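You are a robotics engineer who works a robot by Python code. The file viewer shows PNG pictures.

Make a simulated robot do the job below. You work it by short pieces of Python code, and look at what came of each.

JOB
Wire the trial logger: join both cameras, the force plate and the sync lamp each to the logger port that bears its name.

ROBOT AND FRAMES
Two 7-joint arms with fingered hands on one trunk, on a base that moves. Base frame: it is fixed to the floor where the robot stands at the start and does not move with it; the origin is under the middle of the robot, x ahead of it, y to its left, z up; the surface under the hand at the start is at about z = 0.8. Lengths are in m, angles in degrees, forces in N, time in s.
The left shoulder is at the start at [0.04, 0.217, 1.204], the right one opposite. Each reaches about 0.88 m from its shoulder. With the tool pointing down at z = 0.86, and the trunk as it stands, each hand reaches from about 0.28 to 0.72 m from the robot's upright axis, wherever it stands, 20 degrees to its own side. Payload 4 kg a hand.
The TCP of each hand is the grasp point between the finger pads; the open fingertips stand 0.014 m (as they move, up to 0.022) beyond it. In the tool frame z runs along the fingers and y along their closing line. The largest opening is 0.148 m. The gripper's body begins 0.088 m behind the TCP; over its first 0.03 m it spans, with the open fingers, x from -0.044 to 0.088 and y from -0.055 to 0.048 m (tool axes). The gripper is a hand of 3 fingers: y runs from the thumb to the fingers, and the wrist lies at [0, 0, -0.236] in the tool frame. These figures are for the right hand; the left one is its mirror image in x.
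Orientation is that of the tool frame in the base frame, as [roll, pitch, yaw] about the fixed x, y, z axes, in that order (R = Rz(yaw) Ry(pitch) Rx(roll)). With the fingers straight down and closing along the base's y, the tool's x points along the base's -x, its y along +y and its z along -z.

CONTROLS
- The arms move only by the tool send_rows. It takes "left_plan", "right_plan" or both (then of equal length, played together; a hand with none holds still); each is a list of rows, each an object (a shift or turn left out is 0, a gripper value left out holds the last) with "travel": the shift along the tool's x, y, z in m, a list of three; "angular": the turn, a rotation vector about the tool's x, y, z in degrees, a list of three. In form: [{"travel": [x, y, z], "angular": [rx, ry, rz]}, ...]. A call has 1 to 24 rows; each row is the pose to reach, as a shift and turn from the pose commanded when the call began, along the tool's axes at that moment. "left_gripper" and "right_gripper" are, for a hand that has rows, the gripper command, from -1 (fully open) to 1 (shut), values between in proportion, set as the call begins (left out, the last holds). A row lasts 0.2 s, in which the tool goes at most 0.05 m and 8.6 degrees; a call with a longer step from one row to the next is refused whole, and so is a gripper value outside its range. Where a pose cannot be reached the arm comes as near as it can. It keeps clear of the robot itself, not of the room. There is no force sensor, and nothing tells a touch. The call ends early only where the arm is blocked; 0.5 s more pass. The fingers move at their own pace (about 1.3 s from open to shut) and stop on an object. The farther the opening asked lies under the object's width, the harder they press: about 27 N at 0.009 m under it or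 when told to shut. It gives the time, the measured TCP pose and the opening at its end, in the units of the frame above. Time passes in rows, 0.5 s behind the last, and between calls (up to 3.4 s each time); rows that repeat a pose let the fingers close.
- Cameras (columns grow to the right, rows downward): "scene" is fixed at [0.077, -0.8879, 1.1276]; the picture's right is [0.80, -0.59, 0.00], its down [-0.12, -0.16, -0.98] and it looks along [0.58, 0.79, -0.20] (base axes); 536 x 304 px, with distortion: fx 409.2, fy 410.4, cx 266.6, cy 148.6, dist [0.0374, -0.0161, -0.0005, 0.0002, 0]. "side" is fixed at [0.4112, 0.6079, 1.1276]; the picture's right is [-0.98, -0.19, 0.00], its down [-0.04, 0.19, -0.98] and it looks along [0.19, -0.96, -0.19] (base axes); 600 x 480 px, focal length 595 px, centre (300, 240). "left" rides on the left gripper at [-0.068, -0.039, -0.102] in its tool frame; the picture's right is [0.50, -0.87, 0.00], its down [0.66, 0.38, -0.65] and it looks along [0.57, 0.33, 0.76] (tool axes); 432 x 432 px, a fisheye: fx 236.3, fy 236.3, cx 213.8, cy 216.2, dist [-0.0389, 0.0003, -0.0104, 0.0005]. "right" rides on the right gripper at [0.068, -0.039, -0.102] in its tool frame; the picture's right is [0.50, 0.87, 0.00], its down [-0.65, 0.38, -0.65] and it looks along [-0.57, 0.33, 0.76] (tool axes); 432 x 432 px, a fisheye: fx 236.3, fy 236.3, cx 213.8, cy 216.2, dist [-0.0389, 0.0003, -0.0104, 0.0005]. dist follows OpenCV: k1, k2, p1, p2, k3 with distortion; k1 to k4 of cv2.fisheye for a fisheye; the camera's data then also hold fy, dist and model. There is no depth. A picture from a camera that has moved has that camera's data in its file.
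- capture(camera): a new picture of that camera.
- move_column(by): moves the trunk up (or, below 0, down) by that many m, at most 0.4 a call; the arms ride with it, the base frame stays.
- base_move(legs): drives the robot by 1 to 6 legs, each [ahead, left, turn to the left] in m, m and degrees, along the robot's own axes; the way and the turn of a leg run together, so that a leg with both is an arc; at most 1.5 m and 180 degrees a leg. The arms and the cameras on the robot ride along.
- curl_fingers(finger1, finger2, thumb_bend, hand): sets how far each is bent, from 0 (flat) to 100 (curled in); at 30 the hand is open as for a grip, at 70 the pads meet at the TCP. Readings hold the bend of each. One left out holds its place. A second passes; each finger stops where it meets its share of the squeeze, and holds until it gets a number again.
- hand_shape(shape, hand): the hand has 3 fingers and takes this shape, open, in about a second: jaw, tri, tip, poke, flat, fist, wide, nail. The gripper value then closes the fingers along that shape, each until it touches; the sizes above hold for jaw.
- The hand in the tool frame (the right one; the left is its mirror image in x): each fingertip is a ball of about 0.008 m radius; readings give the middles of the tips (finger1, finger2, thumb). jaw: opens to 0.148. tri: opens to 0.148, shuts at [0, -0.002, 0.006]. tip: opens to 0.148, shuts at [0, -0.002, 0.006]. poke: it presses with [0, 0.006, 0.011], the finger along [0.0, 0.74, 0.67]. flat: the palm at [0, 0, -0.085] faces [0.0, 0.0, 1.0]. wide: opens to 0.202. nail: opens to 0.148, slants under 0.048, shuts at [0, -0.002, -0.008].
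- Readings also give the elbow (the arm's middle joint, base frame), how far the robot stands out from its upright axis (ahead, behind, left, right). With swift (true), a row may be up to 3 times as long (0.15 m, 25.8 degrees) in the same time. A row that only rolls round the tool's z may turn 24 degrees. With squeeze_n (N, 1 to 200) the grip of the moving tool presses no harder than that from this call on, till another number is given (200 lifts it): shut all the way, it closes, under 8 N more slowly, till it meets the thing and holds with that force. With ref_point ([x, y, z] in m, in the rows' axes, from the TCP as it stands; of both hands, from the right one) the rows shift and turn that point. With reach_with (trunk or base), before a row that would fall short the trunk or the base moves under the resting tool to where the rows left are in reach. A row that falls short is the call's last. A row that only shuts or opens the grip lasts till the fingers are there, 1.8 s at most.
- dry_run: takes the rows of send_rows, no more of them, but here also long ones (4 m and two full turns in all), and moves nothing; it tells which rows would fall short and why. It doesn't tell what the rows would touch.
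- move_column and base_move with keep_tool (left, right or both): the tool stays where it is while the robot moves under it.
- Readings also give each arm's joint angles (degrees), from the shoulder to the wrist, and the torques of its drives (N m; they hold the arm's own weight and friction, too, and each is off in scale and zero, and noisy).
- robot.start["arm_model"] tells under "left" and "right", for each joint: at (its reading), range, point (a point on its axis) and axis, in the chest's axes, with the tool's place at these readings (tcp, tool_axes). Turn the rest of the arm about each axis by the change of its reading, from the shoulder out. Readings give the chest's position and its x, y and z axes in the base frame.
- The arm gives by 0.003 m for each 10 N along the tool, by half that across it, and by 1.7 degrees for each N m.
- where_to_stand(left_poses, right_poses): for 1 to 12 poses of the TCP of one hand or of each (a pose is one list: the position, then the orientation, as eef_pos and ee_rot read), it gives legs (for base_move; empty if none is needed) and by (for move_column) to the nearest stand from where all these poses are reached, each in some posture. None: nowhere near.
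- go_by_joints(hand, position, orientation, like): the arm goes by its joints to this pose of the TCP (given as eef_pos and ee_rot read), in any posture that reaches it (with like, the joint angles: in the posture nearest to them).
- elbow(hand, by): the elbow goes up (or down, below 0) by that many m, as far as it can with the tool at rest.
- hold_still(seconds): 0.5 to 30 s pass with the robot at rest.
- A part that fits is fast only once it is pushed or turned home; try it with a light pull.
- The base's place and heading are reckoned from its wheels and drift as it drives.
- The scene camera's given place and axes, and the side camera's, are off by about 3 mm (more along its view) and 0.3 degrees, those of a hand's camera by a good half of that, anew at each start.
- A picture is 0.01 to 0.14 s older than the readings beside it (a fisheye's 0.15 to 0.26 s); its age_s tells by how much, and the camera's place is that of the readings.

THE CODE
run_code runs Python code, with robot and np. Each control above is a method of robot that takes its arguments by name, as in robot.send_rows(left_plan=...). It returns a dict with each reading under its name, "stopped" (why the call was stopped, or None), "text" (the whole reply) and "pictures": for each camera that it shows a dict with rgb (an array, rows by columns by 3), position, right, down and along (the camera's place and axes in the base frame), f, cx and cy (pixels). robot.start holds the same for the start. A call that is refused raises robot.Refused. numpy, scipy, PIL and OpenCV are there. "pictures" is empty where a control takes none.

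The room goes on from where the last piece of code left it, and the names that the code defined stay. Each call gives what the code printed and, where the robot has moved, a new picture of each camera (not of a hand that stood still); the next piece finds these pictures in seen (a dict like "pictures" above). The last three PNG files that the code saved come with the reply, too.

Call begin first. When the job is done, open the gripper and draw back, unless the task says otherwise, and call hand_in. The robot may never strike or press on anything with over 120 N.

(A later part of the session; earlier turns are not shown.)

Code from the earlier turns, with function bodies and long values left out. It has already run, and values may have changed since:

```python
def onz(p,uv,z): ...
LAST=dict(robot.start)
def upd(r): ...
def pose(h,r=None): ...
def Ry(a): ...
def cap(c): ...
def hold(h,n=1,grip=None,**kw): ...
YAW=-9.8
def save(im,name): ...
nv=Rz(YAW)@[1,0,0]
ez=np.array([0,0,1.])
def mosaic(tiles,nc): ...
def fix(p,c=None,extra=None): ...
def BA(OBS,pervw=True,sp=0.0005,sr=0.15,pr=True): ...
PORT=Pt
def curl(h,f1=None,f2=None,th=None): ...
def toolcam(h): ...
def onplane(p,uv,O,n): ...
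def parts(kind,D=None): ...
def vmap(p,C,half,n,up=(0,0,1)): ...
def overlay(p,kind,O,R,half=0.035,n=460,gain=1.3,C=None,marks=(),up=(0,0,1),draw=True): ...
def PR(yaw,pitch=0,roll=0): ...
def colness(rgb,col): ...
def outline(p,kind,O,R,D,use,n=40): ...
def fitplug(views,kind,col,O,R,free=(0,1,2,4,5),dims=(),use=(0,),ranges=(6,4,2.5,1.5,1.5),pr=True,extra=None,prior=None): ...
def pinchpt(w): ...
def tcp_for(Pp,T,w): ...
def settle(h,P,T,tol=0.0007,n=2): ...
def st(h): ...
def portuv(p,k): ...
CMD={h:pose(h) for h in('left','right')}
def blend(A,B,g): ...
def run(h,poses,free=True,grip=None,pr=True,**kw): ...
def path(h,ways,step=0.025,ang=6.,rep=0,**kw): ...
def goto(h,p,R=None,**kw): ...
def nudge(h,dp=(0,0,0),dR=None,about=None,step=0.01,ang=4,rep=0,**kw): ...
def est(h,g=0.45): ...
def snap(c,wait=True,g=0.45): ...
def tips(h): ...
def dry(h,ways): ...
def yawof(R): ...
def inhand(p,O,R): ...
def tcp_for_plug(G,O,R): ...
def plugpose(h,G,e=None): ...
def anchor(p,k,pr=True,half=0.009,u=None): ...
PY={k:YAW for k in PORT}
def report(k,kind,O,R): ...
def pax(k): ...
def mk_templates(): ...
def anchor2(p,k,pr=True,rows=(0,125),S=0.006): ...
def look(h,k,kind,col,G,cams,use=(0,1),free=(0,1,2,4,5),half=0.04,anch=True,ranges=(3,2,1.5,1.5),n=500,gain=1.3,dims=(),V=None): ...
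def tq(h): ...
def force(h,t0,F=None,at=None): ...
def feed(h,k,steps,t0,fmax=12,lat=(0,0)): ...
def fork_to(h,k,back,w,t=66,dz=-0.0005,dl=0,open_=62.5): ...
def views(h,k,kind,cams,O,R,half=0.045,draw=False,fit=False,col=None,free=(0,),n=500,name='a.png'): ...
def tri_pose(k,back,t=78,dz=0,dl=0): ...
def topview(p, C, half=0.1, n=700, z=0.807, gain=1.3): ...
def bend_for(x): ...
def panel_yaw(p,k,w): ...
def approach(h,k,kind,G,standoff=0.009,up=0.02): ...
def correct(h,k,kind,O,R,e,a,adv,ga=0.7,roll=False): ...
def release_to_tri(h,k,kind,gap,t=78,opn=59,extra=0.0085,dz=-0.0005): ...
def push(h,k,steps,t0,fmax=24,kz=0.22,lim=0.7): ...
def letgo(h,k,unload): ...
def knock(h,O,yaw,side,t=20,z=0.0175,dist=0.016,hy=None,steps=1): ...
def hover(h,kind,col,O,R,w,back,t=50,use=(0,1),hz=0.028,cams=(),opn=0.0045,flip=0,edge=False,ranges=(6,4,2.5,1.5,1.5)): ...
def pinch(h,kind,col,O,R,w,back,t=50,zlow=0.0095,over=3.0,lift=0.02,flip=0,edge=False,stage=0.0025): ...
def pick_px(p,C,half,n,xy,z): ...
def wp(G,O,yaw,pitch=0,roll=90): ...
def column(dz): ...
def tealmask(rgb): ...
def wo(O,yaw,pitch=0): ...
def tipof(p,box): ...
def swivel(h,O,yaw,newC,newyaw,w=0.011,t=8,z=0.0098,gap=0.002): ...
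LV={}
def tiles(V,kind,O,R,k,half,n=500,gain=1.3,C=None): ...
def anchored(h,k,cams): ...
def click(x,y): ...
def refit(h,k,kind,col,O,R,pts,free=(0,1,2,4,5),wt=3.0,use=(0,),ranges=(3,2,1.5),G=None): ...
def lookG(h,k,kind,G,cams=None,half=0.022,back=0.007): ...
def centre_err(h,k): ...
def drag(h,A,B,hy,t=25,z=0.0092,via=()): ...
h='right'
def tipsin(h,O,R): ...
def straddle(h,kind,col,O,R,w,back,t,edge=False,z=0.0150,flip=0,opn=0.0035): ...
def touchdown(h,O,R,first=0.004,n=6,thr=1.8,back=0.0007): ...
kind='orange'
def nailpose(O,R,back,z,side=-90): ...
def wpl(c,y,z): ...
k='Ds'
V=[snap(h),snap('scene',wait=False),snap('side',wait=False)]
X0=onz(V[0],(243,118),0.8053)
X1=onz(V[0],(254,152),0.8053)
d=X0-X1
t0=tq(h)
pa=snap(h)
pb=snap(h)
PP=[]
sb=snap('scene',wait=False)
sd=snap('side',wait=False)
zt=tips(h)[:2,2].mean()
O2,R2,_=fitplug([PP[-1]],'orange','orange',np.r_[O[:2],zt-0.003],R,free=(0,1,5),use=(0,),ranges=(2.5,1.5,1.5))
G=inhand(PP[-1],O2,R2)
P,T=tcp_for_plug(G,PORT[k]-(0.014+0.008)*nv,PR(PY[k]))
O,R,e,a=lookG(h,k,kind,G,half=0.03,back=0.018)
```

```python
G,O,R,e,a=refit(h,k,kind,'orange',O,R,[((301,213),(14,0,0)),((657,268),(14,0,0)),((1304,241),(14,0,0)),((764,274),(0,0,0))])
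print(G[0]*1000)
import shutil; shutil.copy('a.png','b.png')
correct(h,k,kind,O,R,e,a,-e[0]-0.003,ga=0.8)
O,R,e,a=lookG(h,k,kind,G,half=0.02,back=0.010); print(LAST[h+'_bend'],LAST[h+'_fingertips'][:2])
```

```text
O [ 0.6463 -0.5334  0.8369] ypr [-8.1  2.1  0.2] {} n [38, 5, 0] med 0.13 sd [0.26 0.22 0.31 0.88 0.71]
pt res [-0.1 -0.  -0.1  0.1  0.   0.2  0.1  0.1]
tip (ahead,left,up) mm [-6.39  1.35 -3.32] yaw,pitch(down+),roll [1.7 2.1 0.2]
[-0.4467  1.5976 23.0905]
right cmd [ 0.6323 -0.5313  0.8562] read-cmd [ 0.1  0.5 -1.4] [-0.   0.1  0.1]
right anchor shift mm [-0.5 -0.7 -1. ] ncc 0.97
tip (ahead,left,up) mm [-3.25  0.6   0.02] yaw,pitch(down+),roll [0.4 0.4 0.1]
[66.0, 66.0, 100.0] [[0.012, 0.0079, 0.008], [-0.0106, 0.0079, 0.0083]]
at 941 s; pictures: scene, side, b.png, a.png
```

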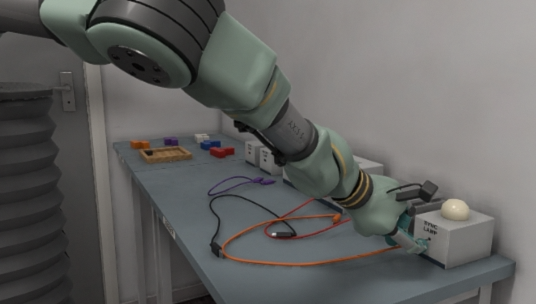

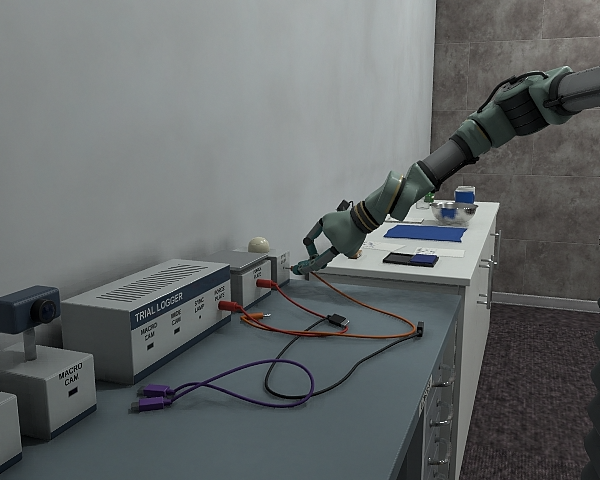

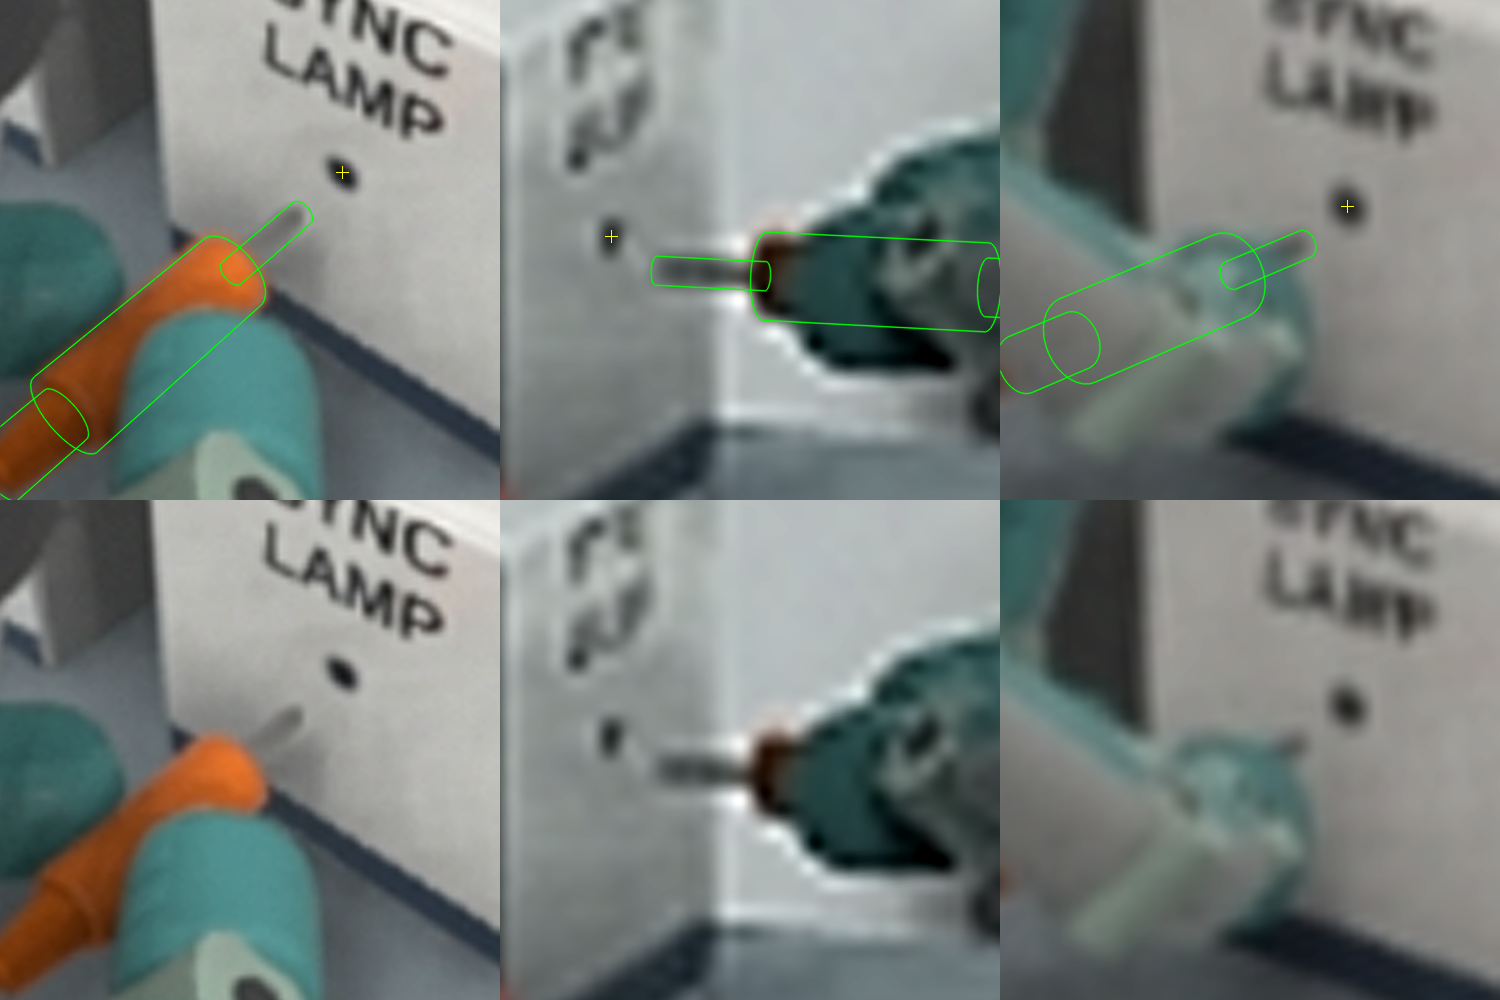

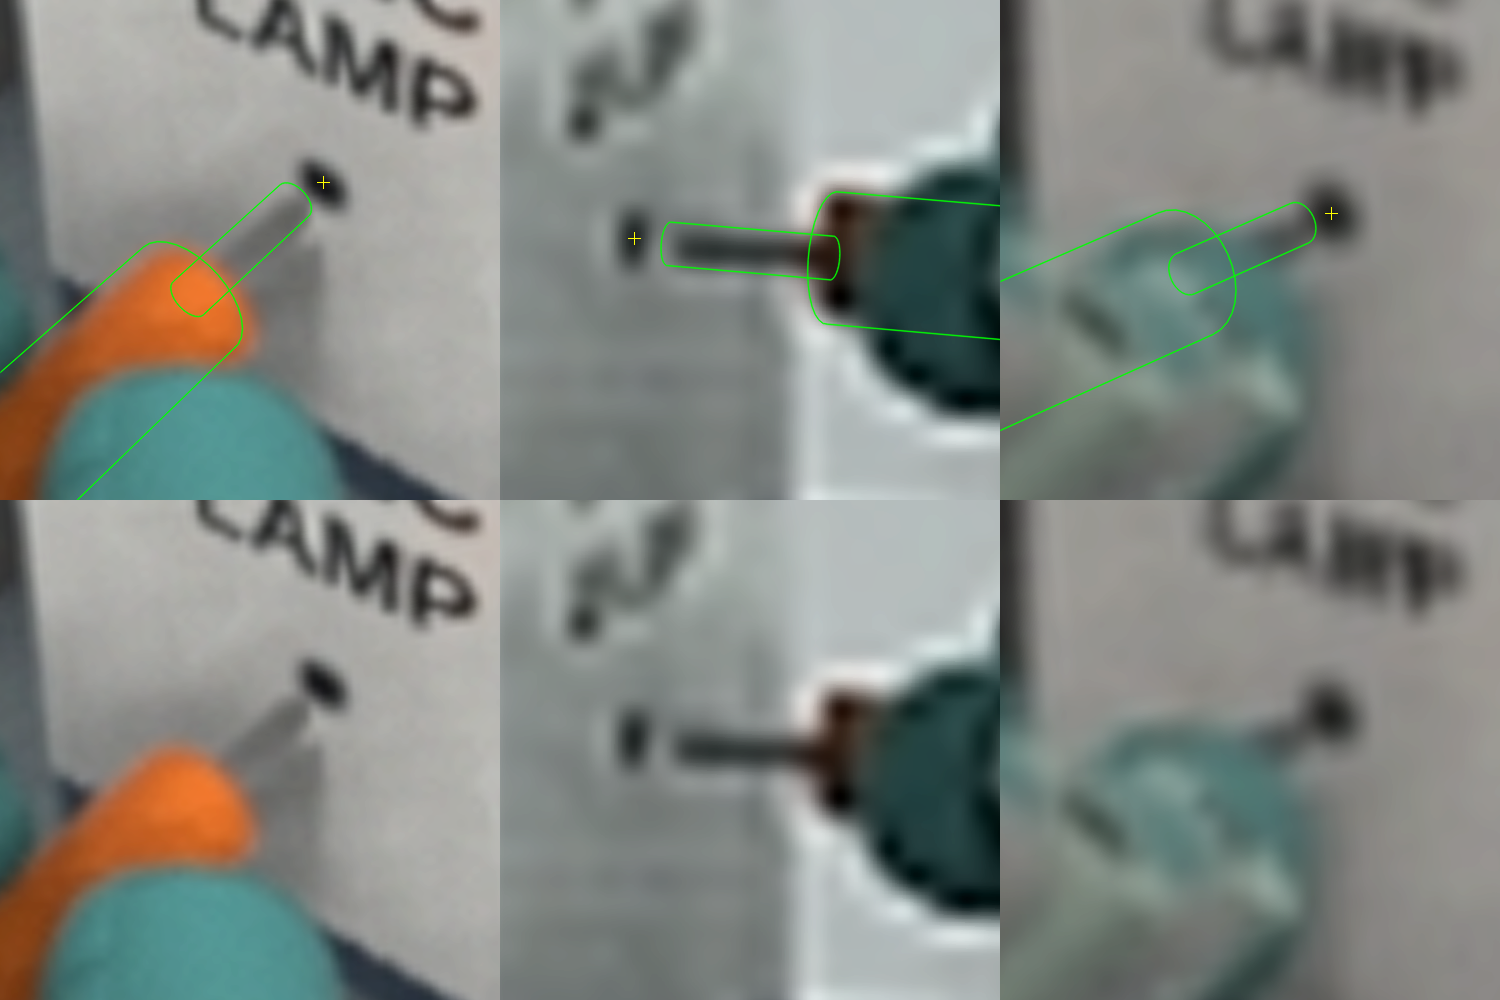

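```python
G,O,R,e,a=refit(h,k,kind,'orange',O,R,[((303,208),(14,0,0)),((675,247),(14,0,0)),((1300,229),(14,0,0)),((826,252),(0,0,0))])
correct(h,k,kind,O,R,e,a,-e[0]-0.0012,ga=0.6); t0=tq(h)
feed(h,k,[1.5,1.5,1.2],t0,fmax=5)
O,R,e,a=lookG(h,k,kind,G,half=0.02,back=0.010); print(LAST[h+'_bend'],LAST[h+'_fingertips'][:2])
```

```text
O [ 0.6493 -0.5353  0.8395] ypr [-8.8  1.6  0.1] {} n [39, 5, 0] med 0.19 sd [0.33 0.25 0.37 0.86 0.62]
pt res [ 0.1 -0.  -0.2  0.1  0.4  0.2  0.3  0.3]
tip (ahead,left,up) mm [-3.03 -0.23 -0.6 ] yaw,pitch(down+),roll [1.  1.6 0.1]
right cmd [ 0.634  -0.531   0.8563] read-cmd [-0.1 -0.1  0.7] [-0.2 -0.1  0. ]
fed 1.5 F [ 1.9 -0.1 -1.1] read-cmd [ 0.9 -1.3 -1.8] [66.0, 66.0, 100.0]
fed 3.0 F [ 1.5 -0.2 -1. ] read-cmd [-0.6 -1.5 -0.5] [66.0, 66.0, 100.0]
fed 4.2 F [-0.2  0.1 -0.7] read-cmd [-0.2 -0.8  0.8] [66.0, 66.0, 100.0]
right anchor shift mm [-0.5 -0.7 -0.9] ncc 0.98
tip (ahead,left,up) mm [ 3.03 -0.4   0.73] yaw,pitch(down+),roll [0.4 0.6 0.1]
[66.0, 66.0, 100.0] [[0.012, 0.0079, 0.008], [-0.0099, 0.0091, 0.008]]
at 944 s; pictures: scene, right, side, a.png
```

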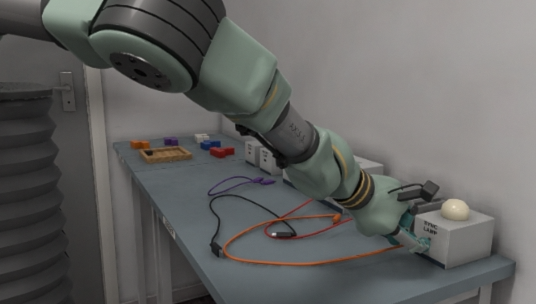

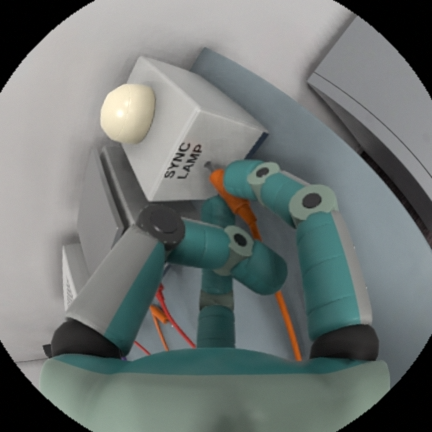

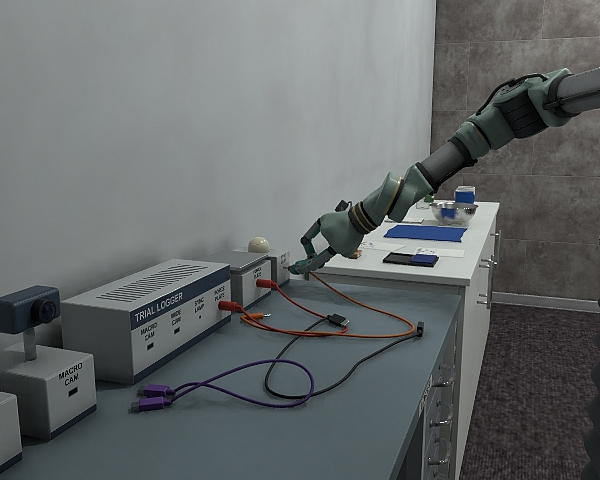

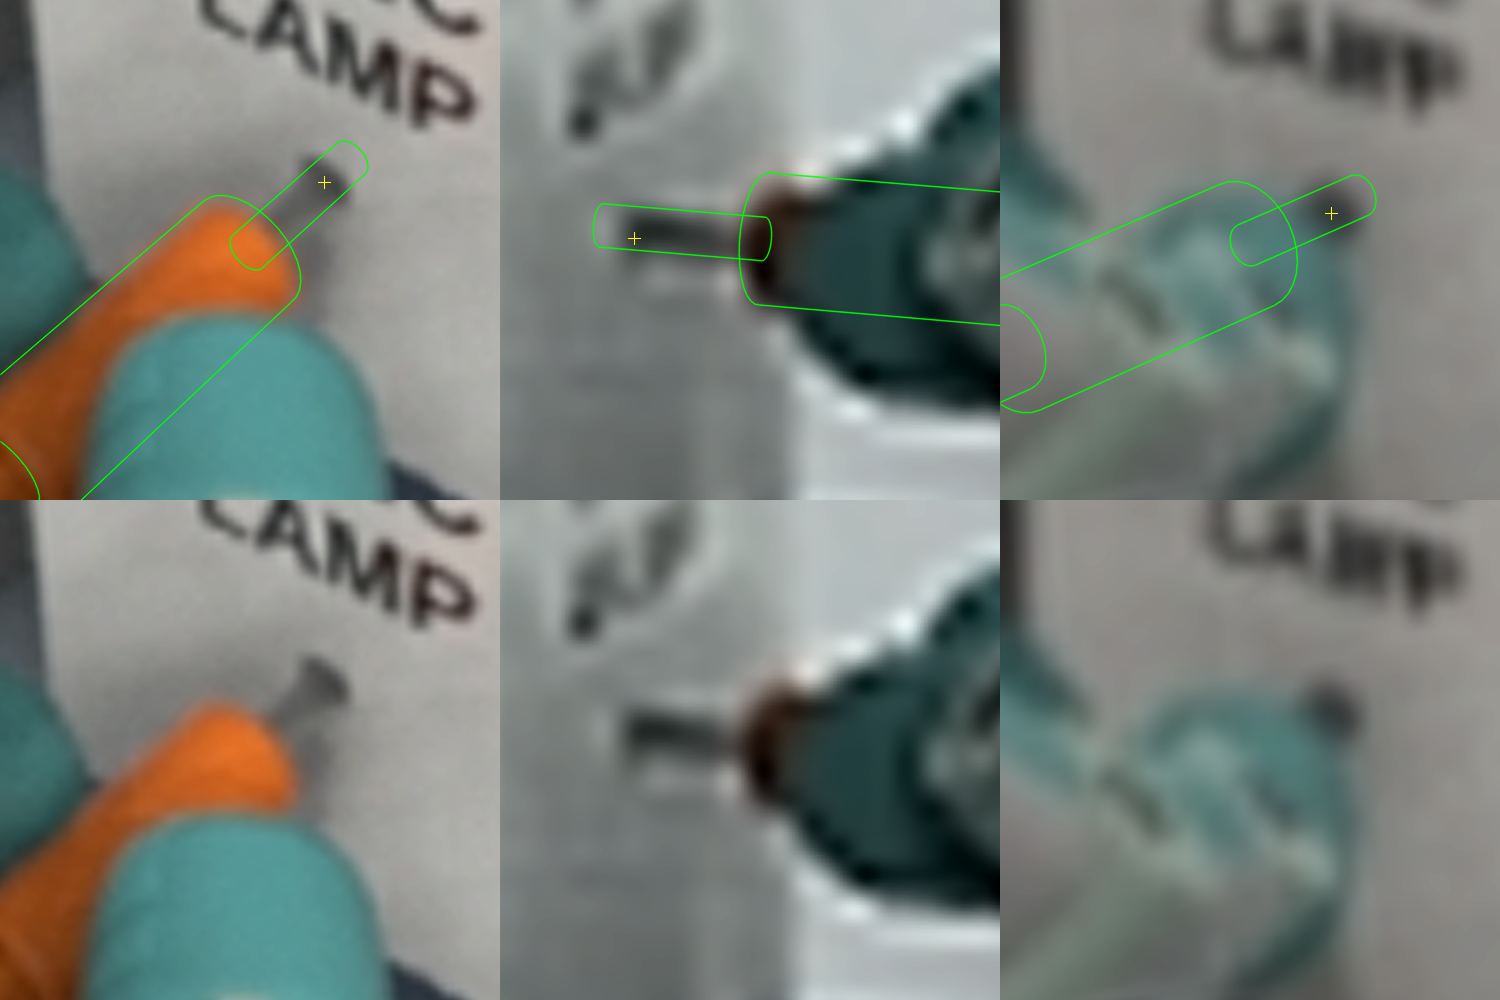

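```python
feed(h,k,[1.2,1.2,1.2],t0,fmax=7,lat=(0.1,-0.15))
O,R,e,a=lookG(h,k,kind,G,half=0.025,back=0.016); print(LAST[h+'_bend'],LAST[h+'_fingertips'][:2])
```

```text
fed 1.2 F [-0.8 -0.  -0.9] read-cmd [ 0.3  0.2 -1.3] [66.0, 66.0, 100.0]
fed 2.4 F [ 4.2 -0.1 -2.8] read-cmd [1.6 0.1 0.1] [67.0, 67.0, 100.0]
fed 3.6 F [ 0.4 -0.3 -0.6] read-cmd [ 0.8 -0.1 -0.1] [67.0, 67.0, 100.0]
right anchor shift mm [ 0.3 -0.6  0. ] ncc 0.97
tip (ahead,left,up) mm [7.67 0.38 1.  ] yaw,pitch(down+),roll [0.4 0.7 0.1]
[67.0, 67.0, 100.0] [[0.0095, 0.008, 0.0068], [-0.0081, 0.01, 0.0082]]
at 946 s; pictures: scene, right, side, a.png
```

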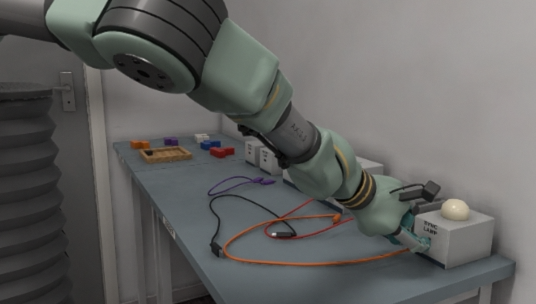

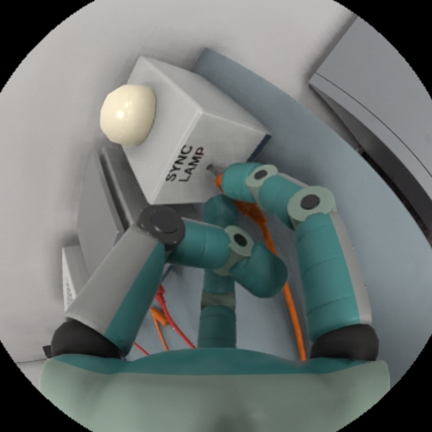

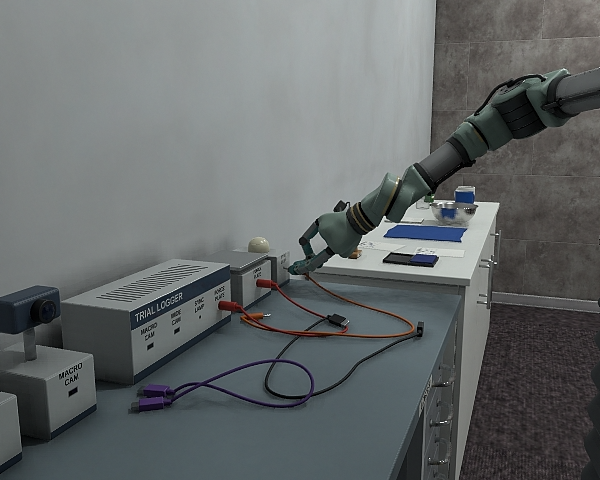

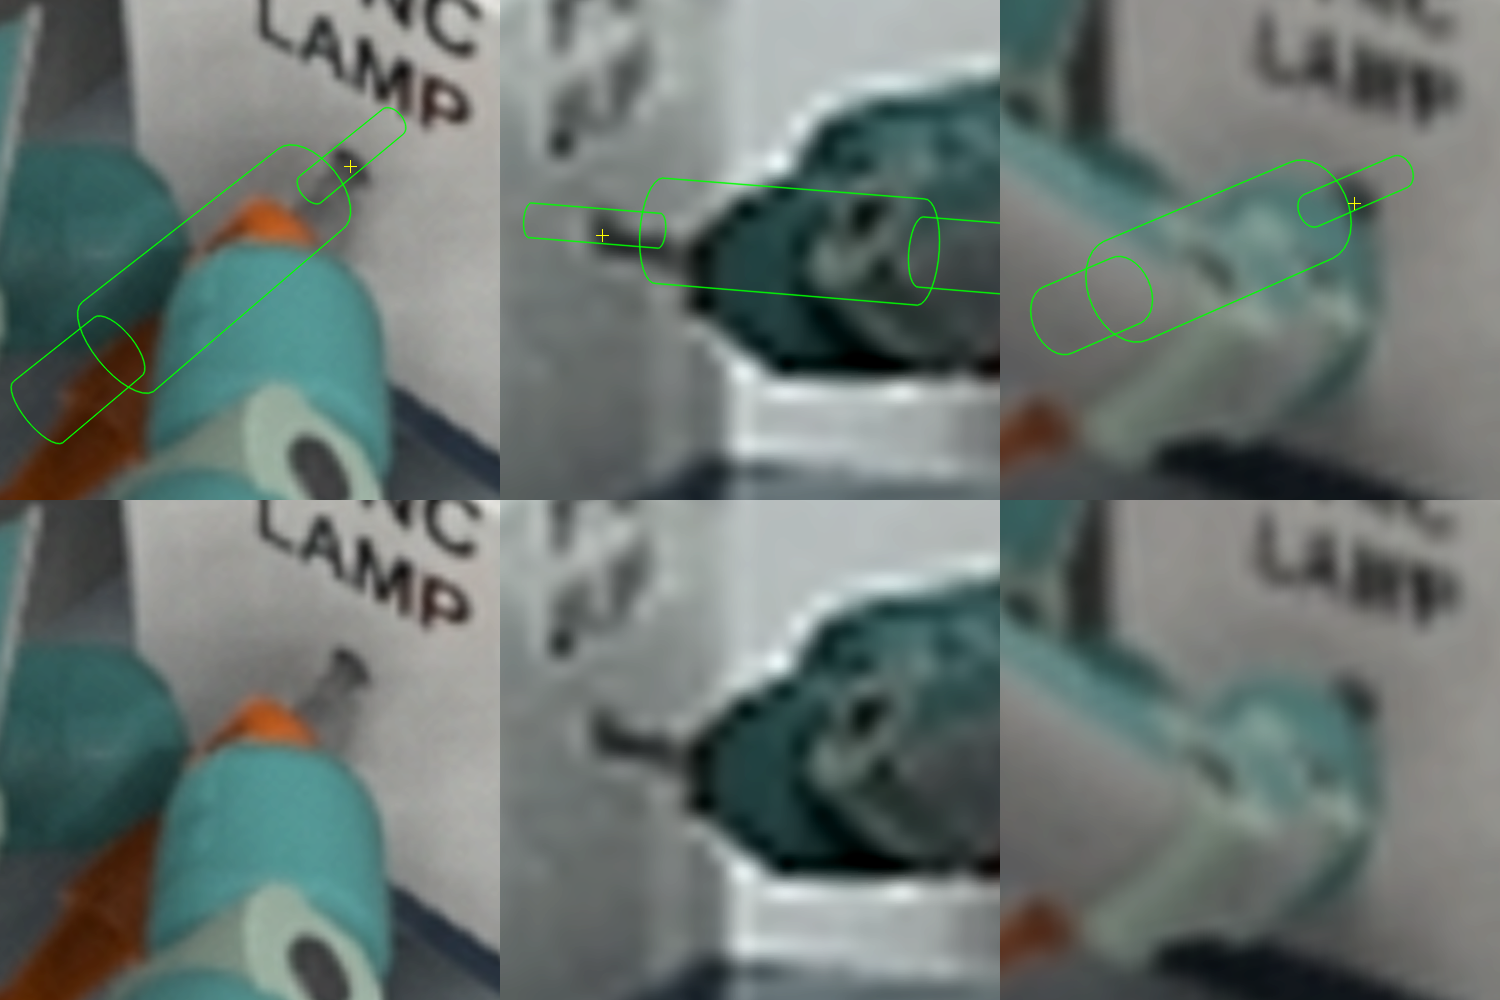

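```python
hold(h,1,squeeze_n=12); curl(h,62,62)
V=anchored(h,k,[h,'side','scene']); O=PORT[k]-0.011*nv; R=PR(YAW); tiles(V,kind,O,R,k,0.03,C=PORT[k]-0.02*nv); print(tipsin(h,PORT[k],R))
```

```text
bend [62.0, 62.0, 100.0] tips [[0.019, 0.0121, 0.0051], [-0.0183, 0.0122, 0.0071], [0.0004, 0.0279, -0.0393]] w 0.0367
right anchor shift mm [ 0.1 -1.1 -0.4] ncc 0.97
[[-26.1, -17.8, 3.4], [-26.3, 20.5, 2.7]]
at 949 s; pictures: scene, side, a.png
```

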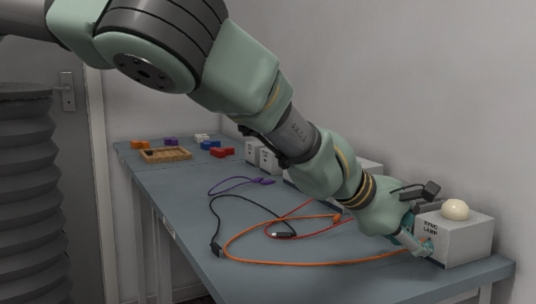

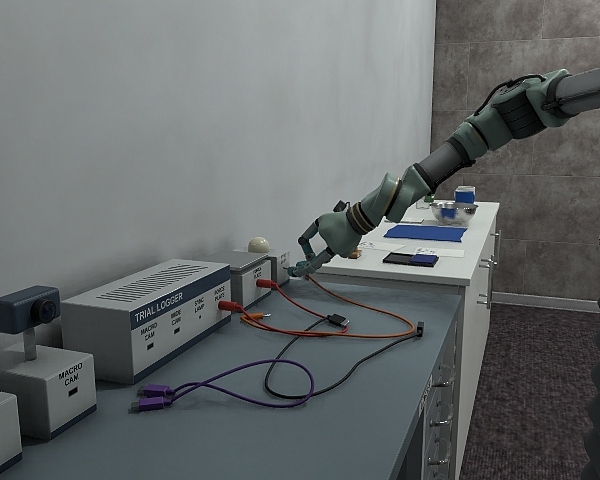

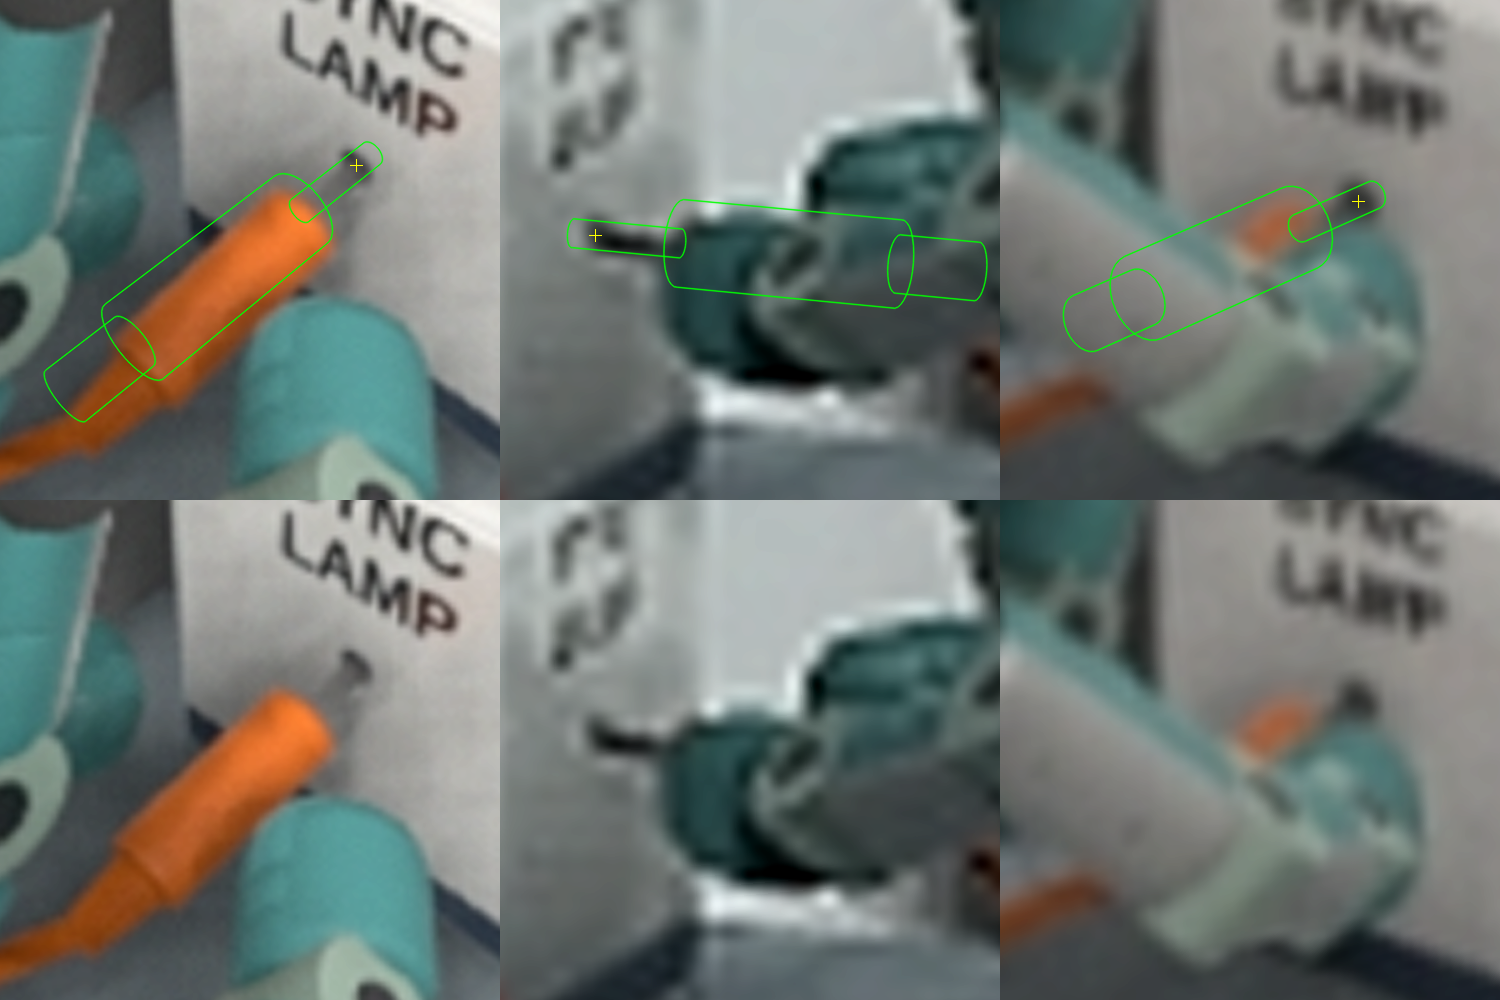

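```python
_,O,R,e,a=refit(h,k,kind,'orange',O,PR(YAW,-5),[((356,166),(11,0,0)),((597,236),(11,0,0)),((1358,202),(11,0,0)),((1108,385),(-38,0,0)),((88,436),(-38,0,0))],wt=2)
shutil.copy('a.png','b.png')
F=PR(PY[k]); print('boot in port frame',np.round(F.T@(O-0.034*R[:,0]-PORT[k])*1000,1))
```

```text
O [ 0.6551 -0.5362  0.8379] ypr [-9.  -8.7 -0. ] {} n [84, 0, 7] med 0.23 sd [0.29 0.26 0.43 1.35 0.7 ]
pt res [ 0.2  0.   0.1 -0.  -0.   0.1 -1.2 -0.4 -0.1  1.7]
tip (ahead,left,up) mm [ 2.66 -0.13  0.38] yaw,pitch(down+),roll [ 0.8 -8.7 -0. ]
boot in port frame [-44.8  -0.8  -6.9]
at 949 s; pictures: a.png, b.png
```

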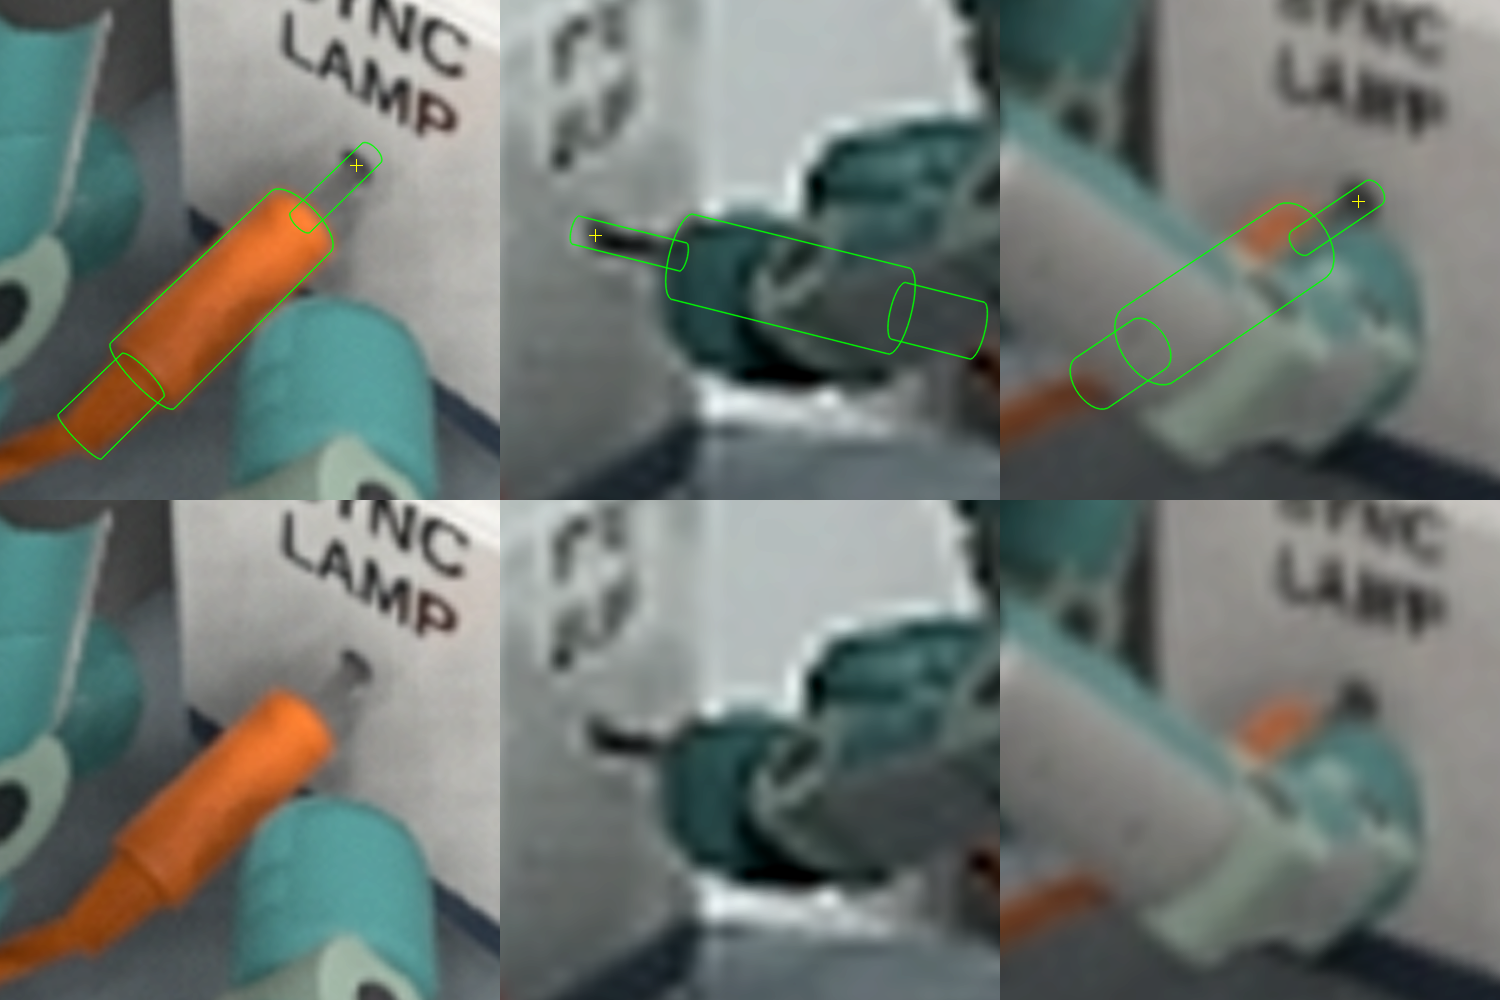

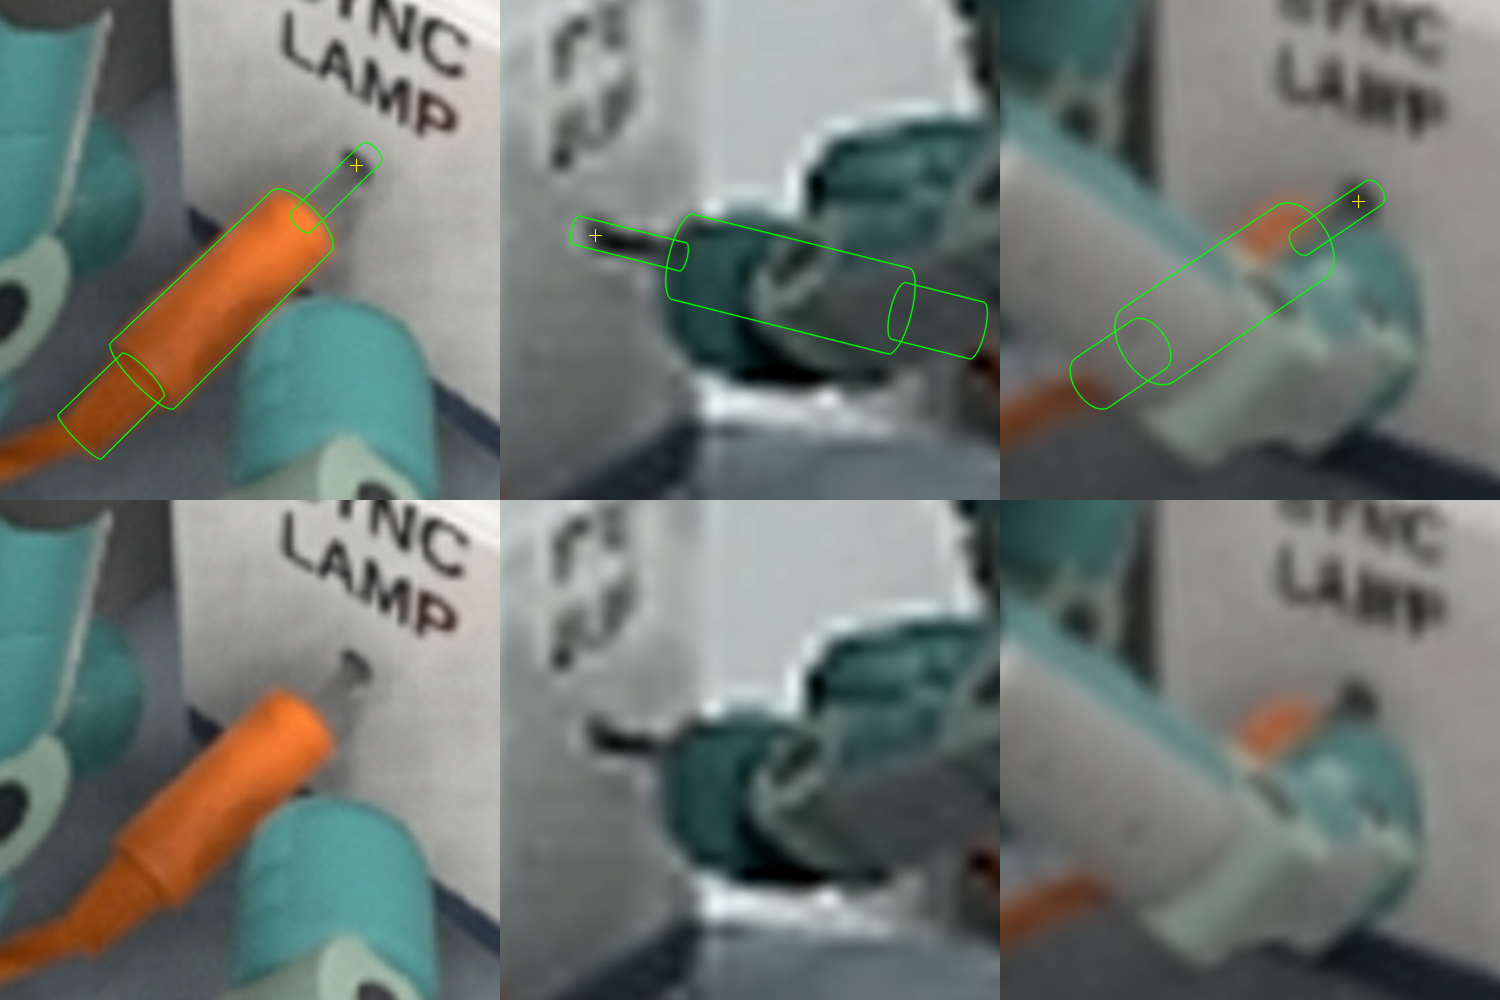

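```python
Pt,Tt=LV['V'][0]['tcp']; c=Pt+Tt@np.array([0,0.0078,0.0068])
tgt=O-0.021*R[:,0]-ez*0.0008
d=tgt-c; print('move',np.round(F.T@d*1000,1))
nudge(h,d,free=False,step=0.004); t0=tq(h)
curl(h,65.3,65.3); V1=anchored(h,k,[h]); Pt,Tt=V1[0]['tcp']; print('pinch pt',np.round(F.T@(Pt+Tt@np.array([0,0.0078,0.0068])-PORT[k])*1000,1))
curl(h,69,69); print(np.round(force(h,t0,F),1))
V=anchored(h,k,[h,'side','scene']); tiles(V,kind,O,R,k,0.03,C=PORT[k]-0.02*nv); print(tipsin(h,PORT[k],F),LAST[h+'_bend'])
```

```text
move [ -8.5  -0.9 -10.8]
right cmd [ 0.6332 -0.5315  0.8451] read-cmd [ 1.4 -0.   0.5] [-0.1  0.   0.1]
bend [65.0, 65.0, 99.0] tips [[0.0152, 0.0091, 0.006], [-0.0151, 0.0089, 0.0053], [0.0004, 0.0279, -0.0393]] w 0.0362
right anchor shift mm [ 1.1 -1.3  0.7] ncc 0.97
pinch pt [-30.9  -0.5  -4. ]
bend [67.0, 67.0, 100.0] tips [[0.0111, 0.0053, 0.0063], [-0.0111, 0.0052, 0.0086], [-0.0003, 0.0279, -0.041]] w 0.0389
[-3.7 -0.  -0. ]
right anchor shift mm [ 0.1 -0.4 -0.2] ncc 0.97
[[-30.9, -10.2, -2.7], [-28.9, 12.0, -4.0]] [67.0, 67.0, 100.0]
at 953 s; pictures: scene, right, side, a.png
```

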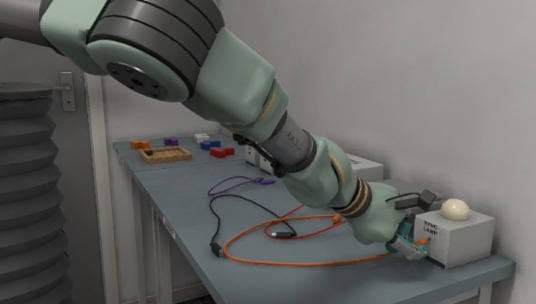

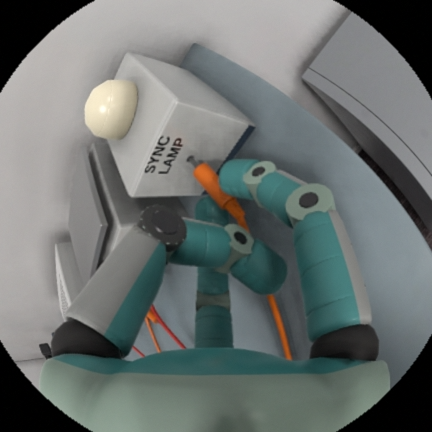

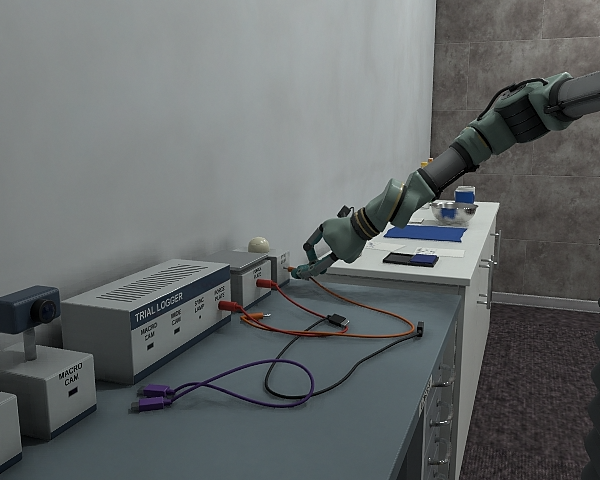

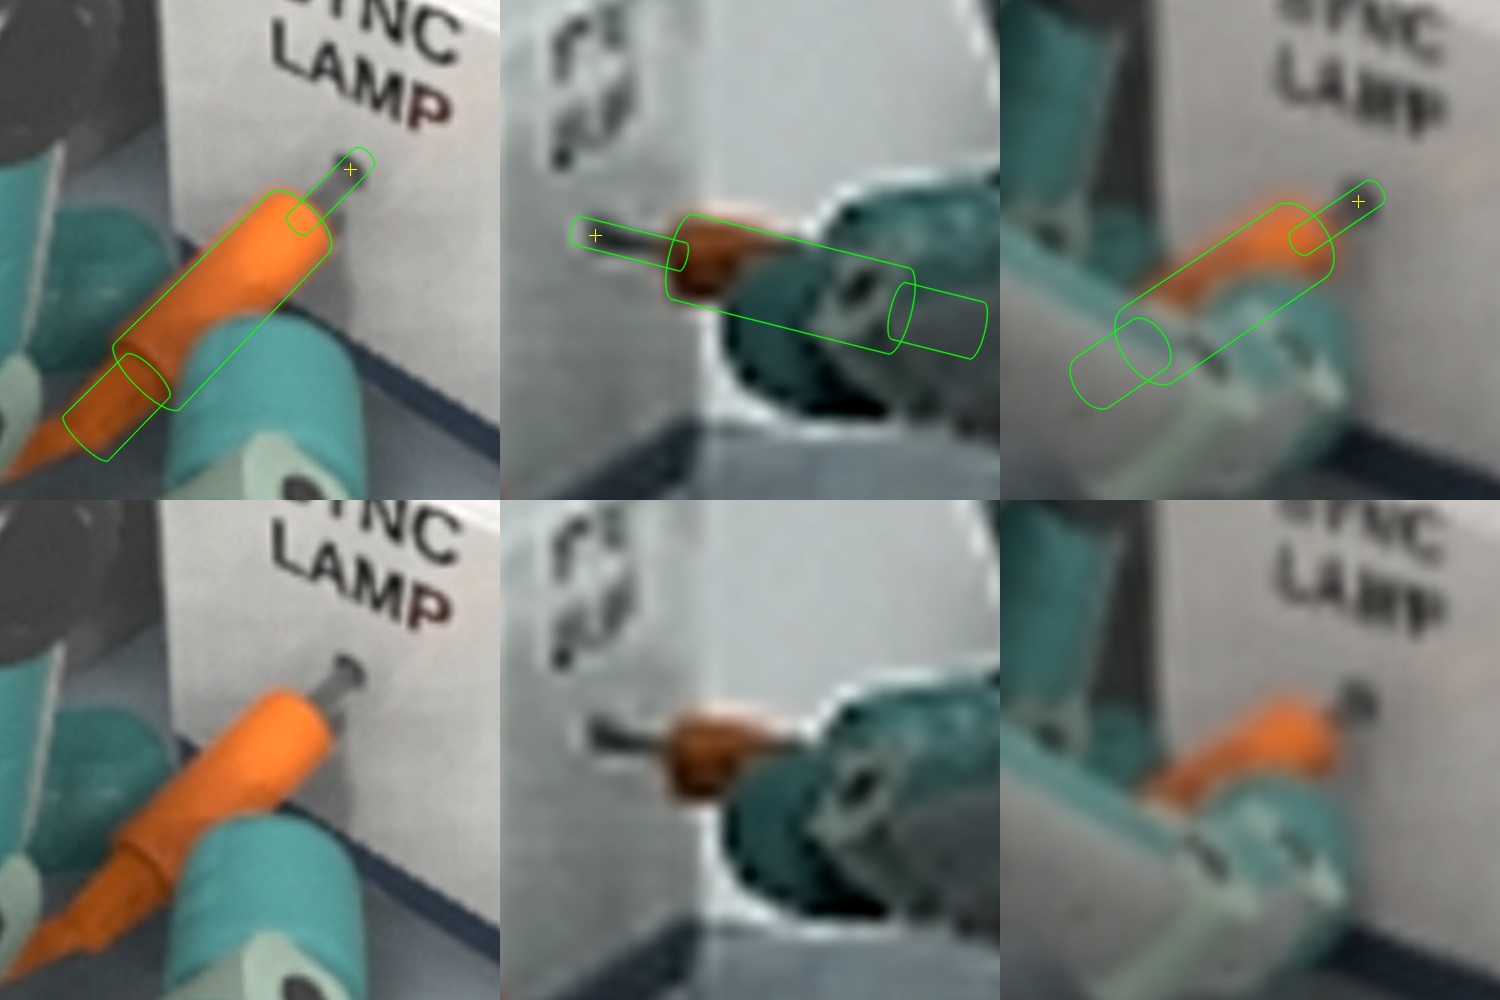

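```python
nudge(h,(0,0,0),F@Ry(4.5)@F.T,about=PORT[k]+0.001*nv,free=False,ang=1.5)
hold(h,1,squeeze_n=22); curl(h,70,70); print(np.round(force(h,t0,F),1),tipsin(h,PORT[k],F))
V=anchored(h,k,[h,'side','scene']); O=PORT[k]-0.011*nv; R=PR(YAW); tiles(V,kind,O,R,k,0.03,C=PORT[k]-0.02*nv); shutil.copy('a.png','b.png')
feed(h,k,[1.2,1.2,1.2],t0,fmax=12)
V=anchored(h,k,[h,'side','scene']); tiles(V,kind,O,R,k,0.03,C=PORT[k]-0.02*nv); print(tipsin(h,PORT[k],F),LAST[h+'_bend'])
```

```text
right cmd [ 0.6337 -0.5316  0.8478] read-cmd [ 1.8 -0.8 -1.5] [-0.2  0.2  0. ]
bend [67.0, 67.0, 100.0] tips [[0.0109, 0.0061, 0.008], [-0.0104, 0.0059, 0.0086], [0.0, 0.0284, -0.0409]] w 0.0391
[-12.4  -0.7   7. ] [[-30.5, -10.5, -2.3], [-29.9, 10.8, -2.6]]
right anchor shift mm [ 0.1 -0.2  0. ] ncc 0.97
fed 1.2 F [-14.1  -0.8   6.3] read-cmd [-0.1  0.3 -1.1] [67.0, 67.0, 100.0]
right anchor shift mm [-0.6  0.2 -0.6] ncc 0.97
[[-29.1, -10.7, -2.4], [-29.1, 11.1, -2.5]] [67.0, 67.0, 100.0]
at 958 s; pictures: scene, right, side, b.png, a.png
```

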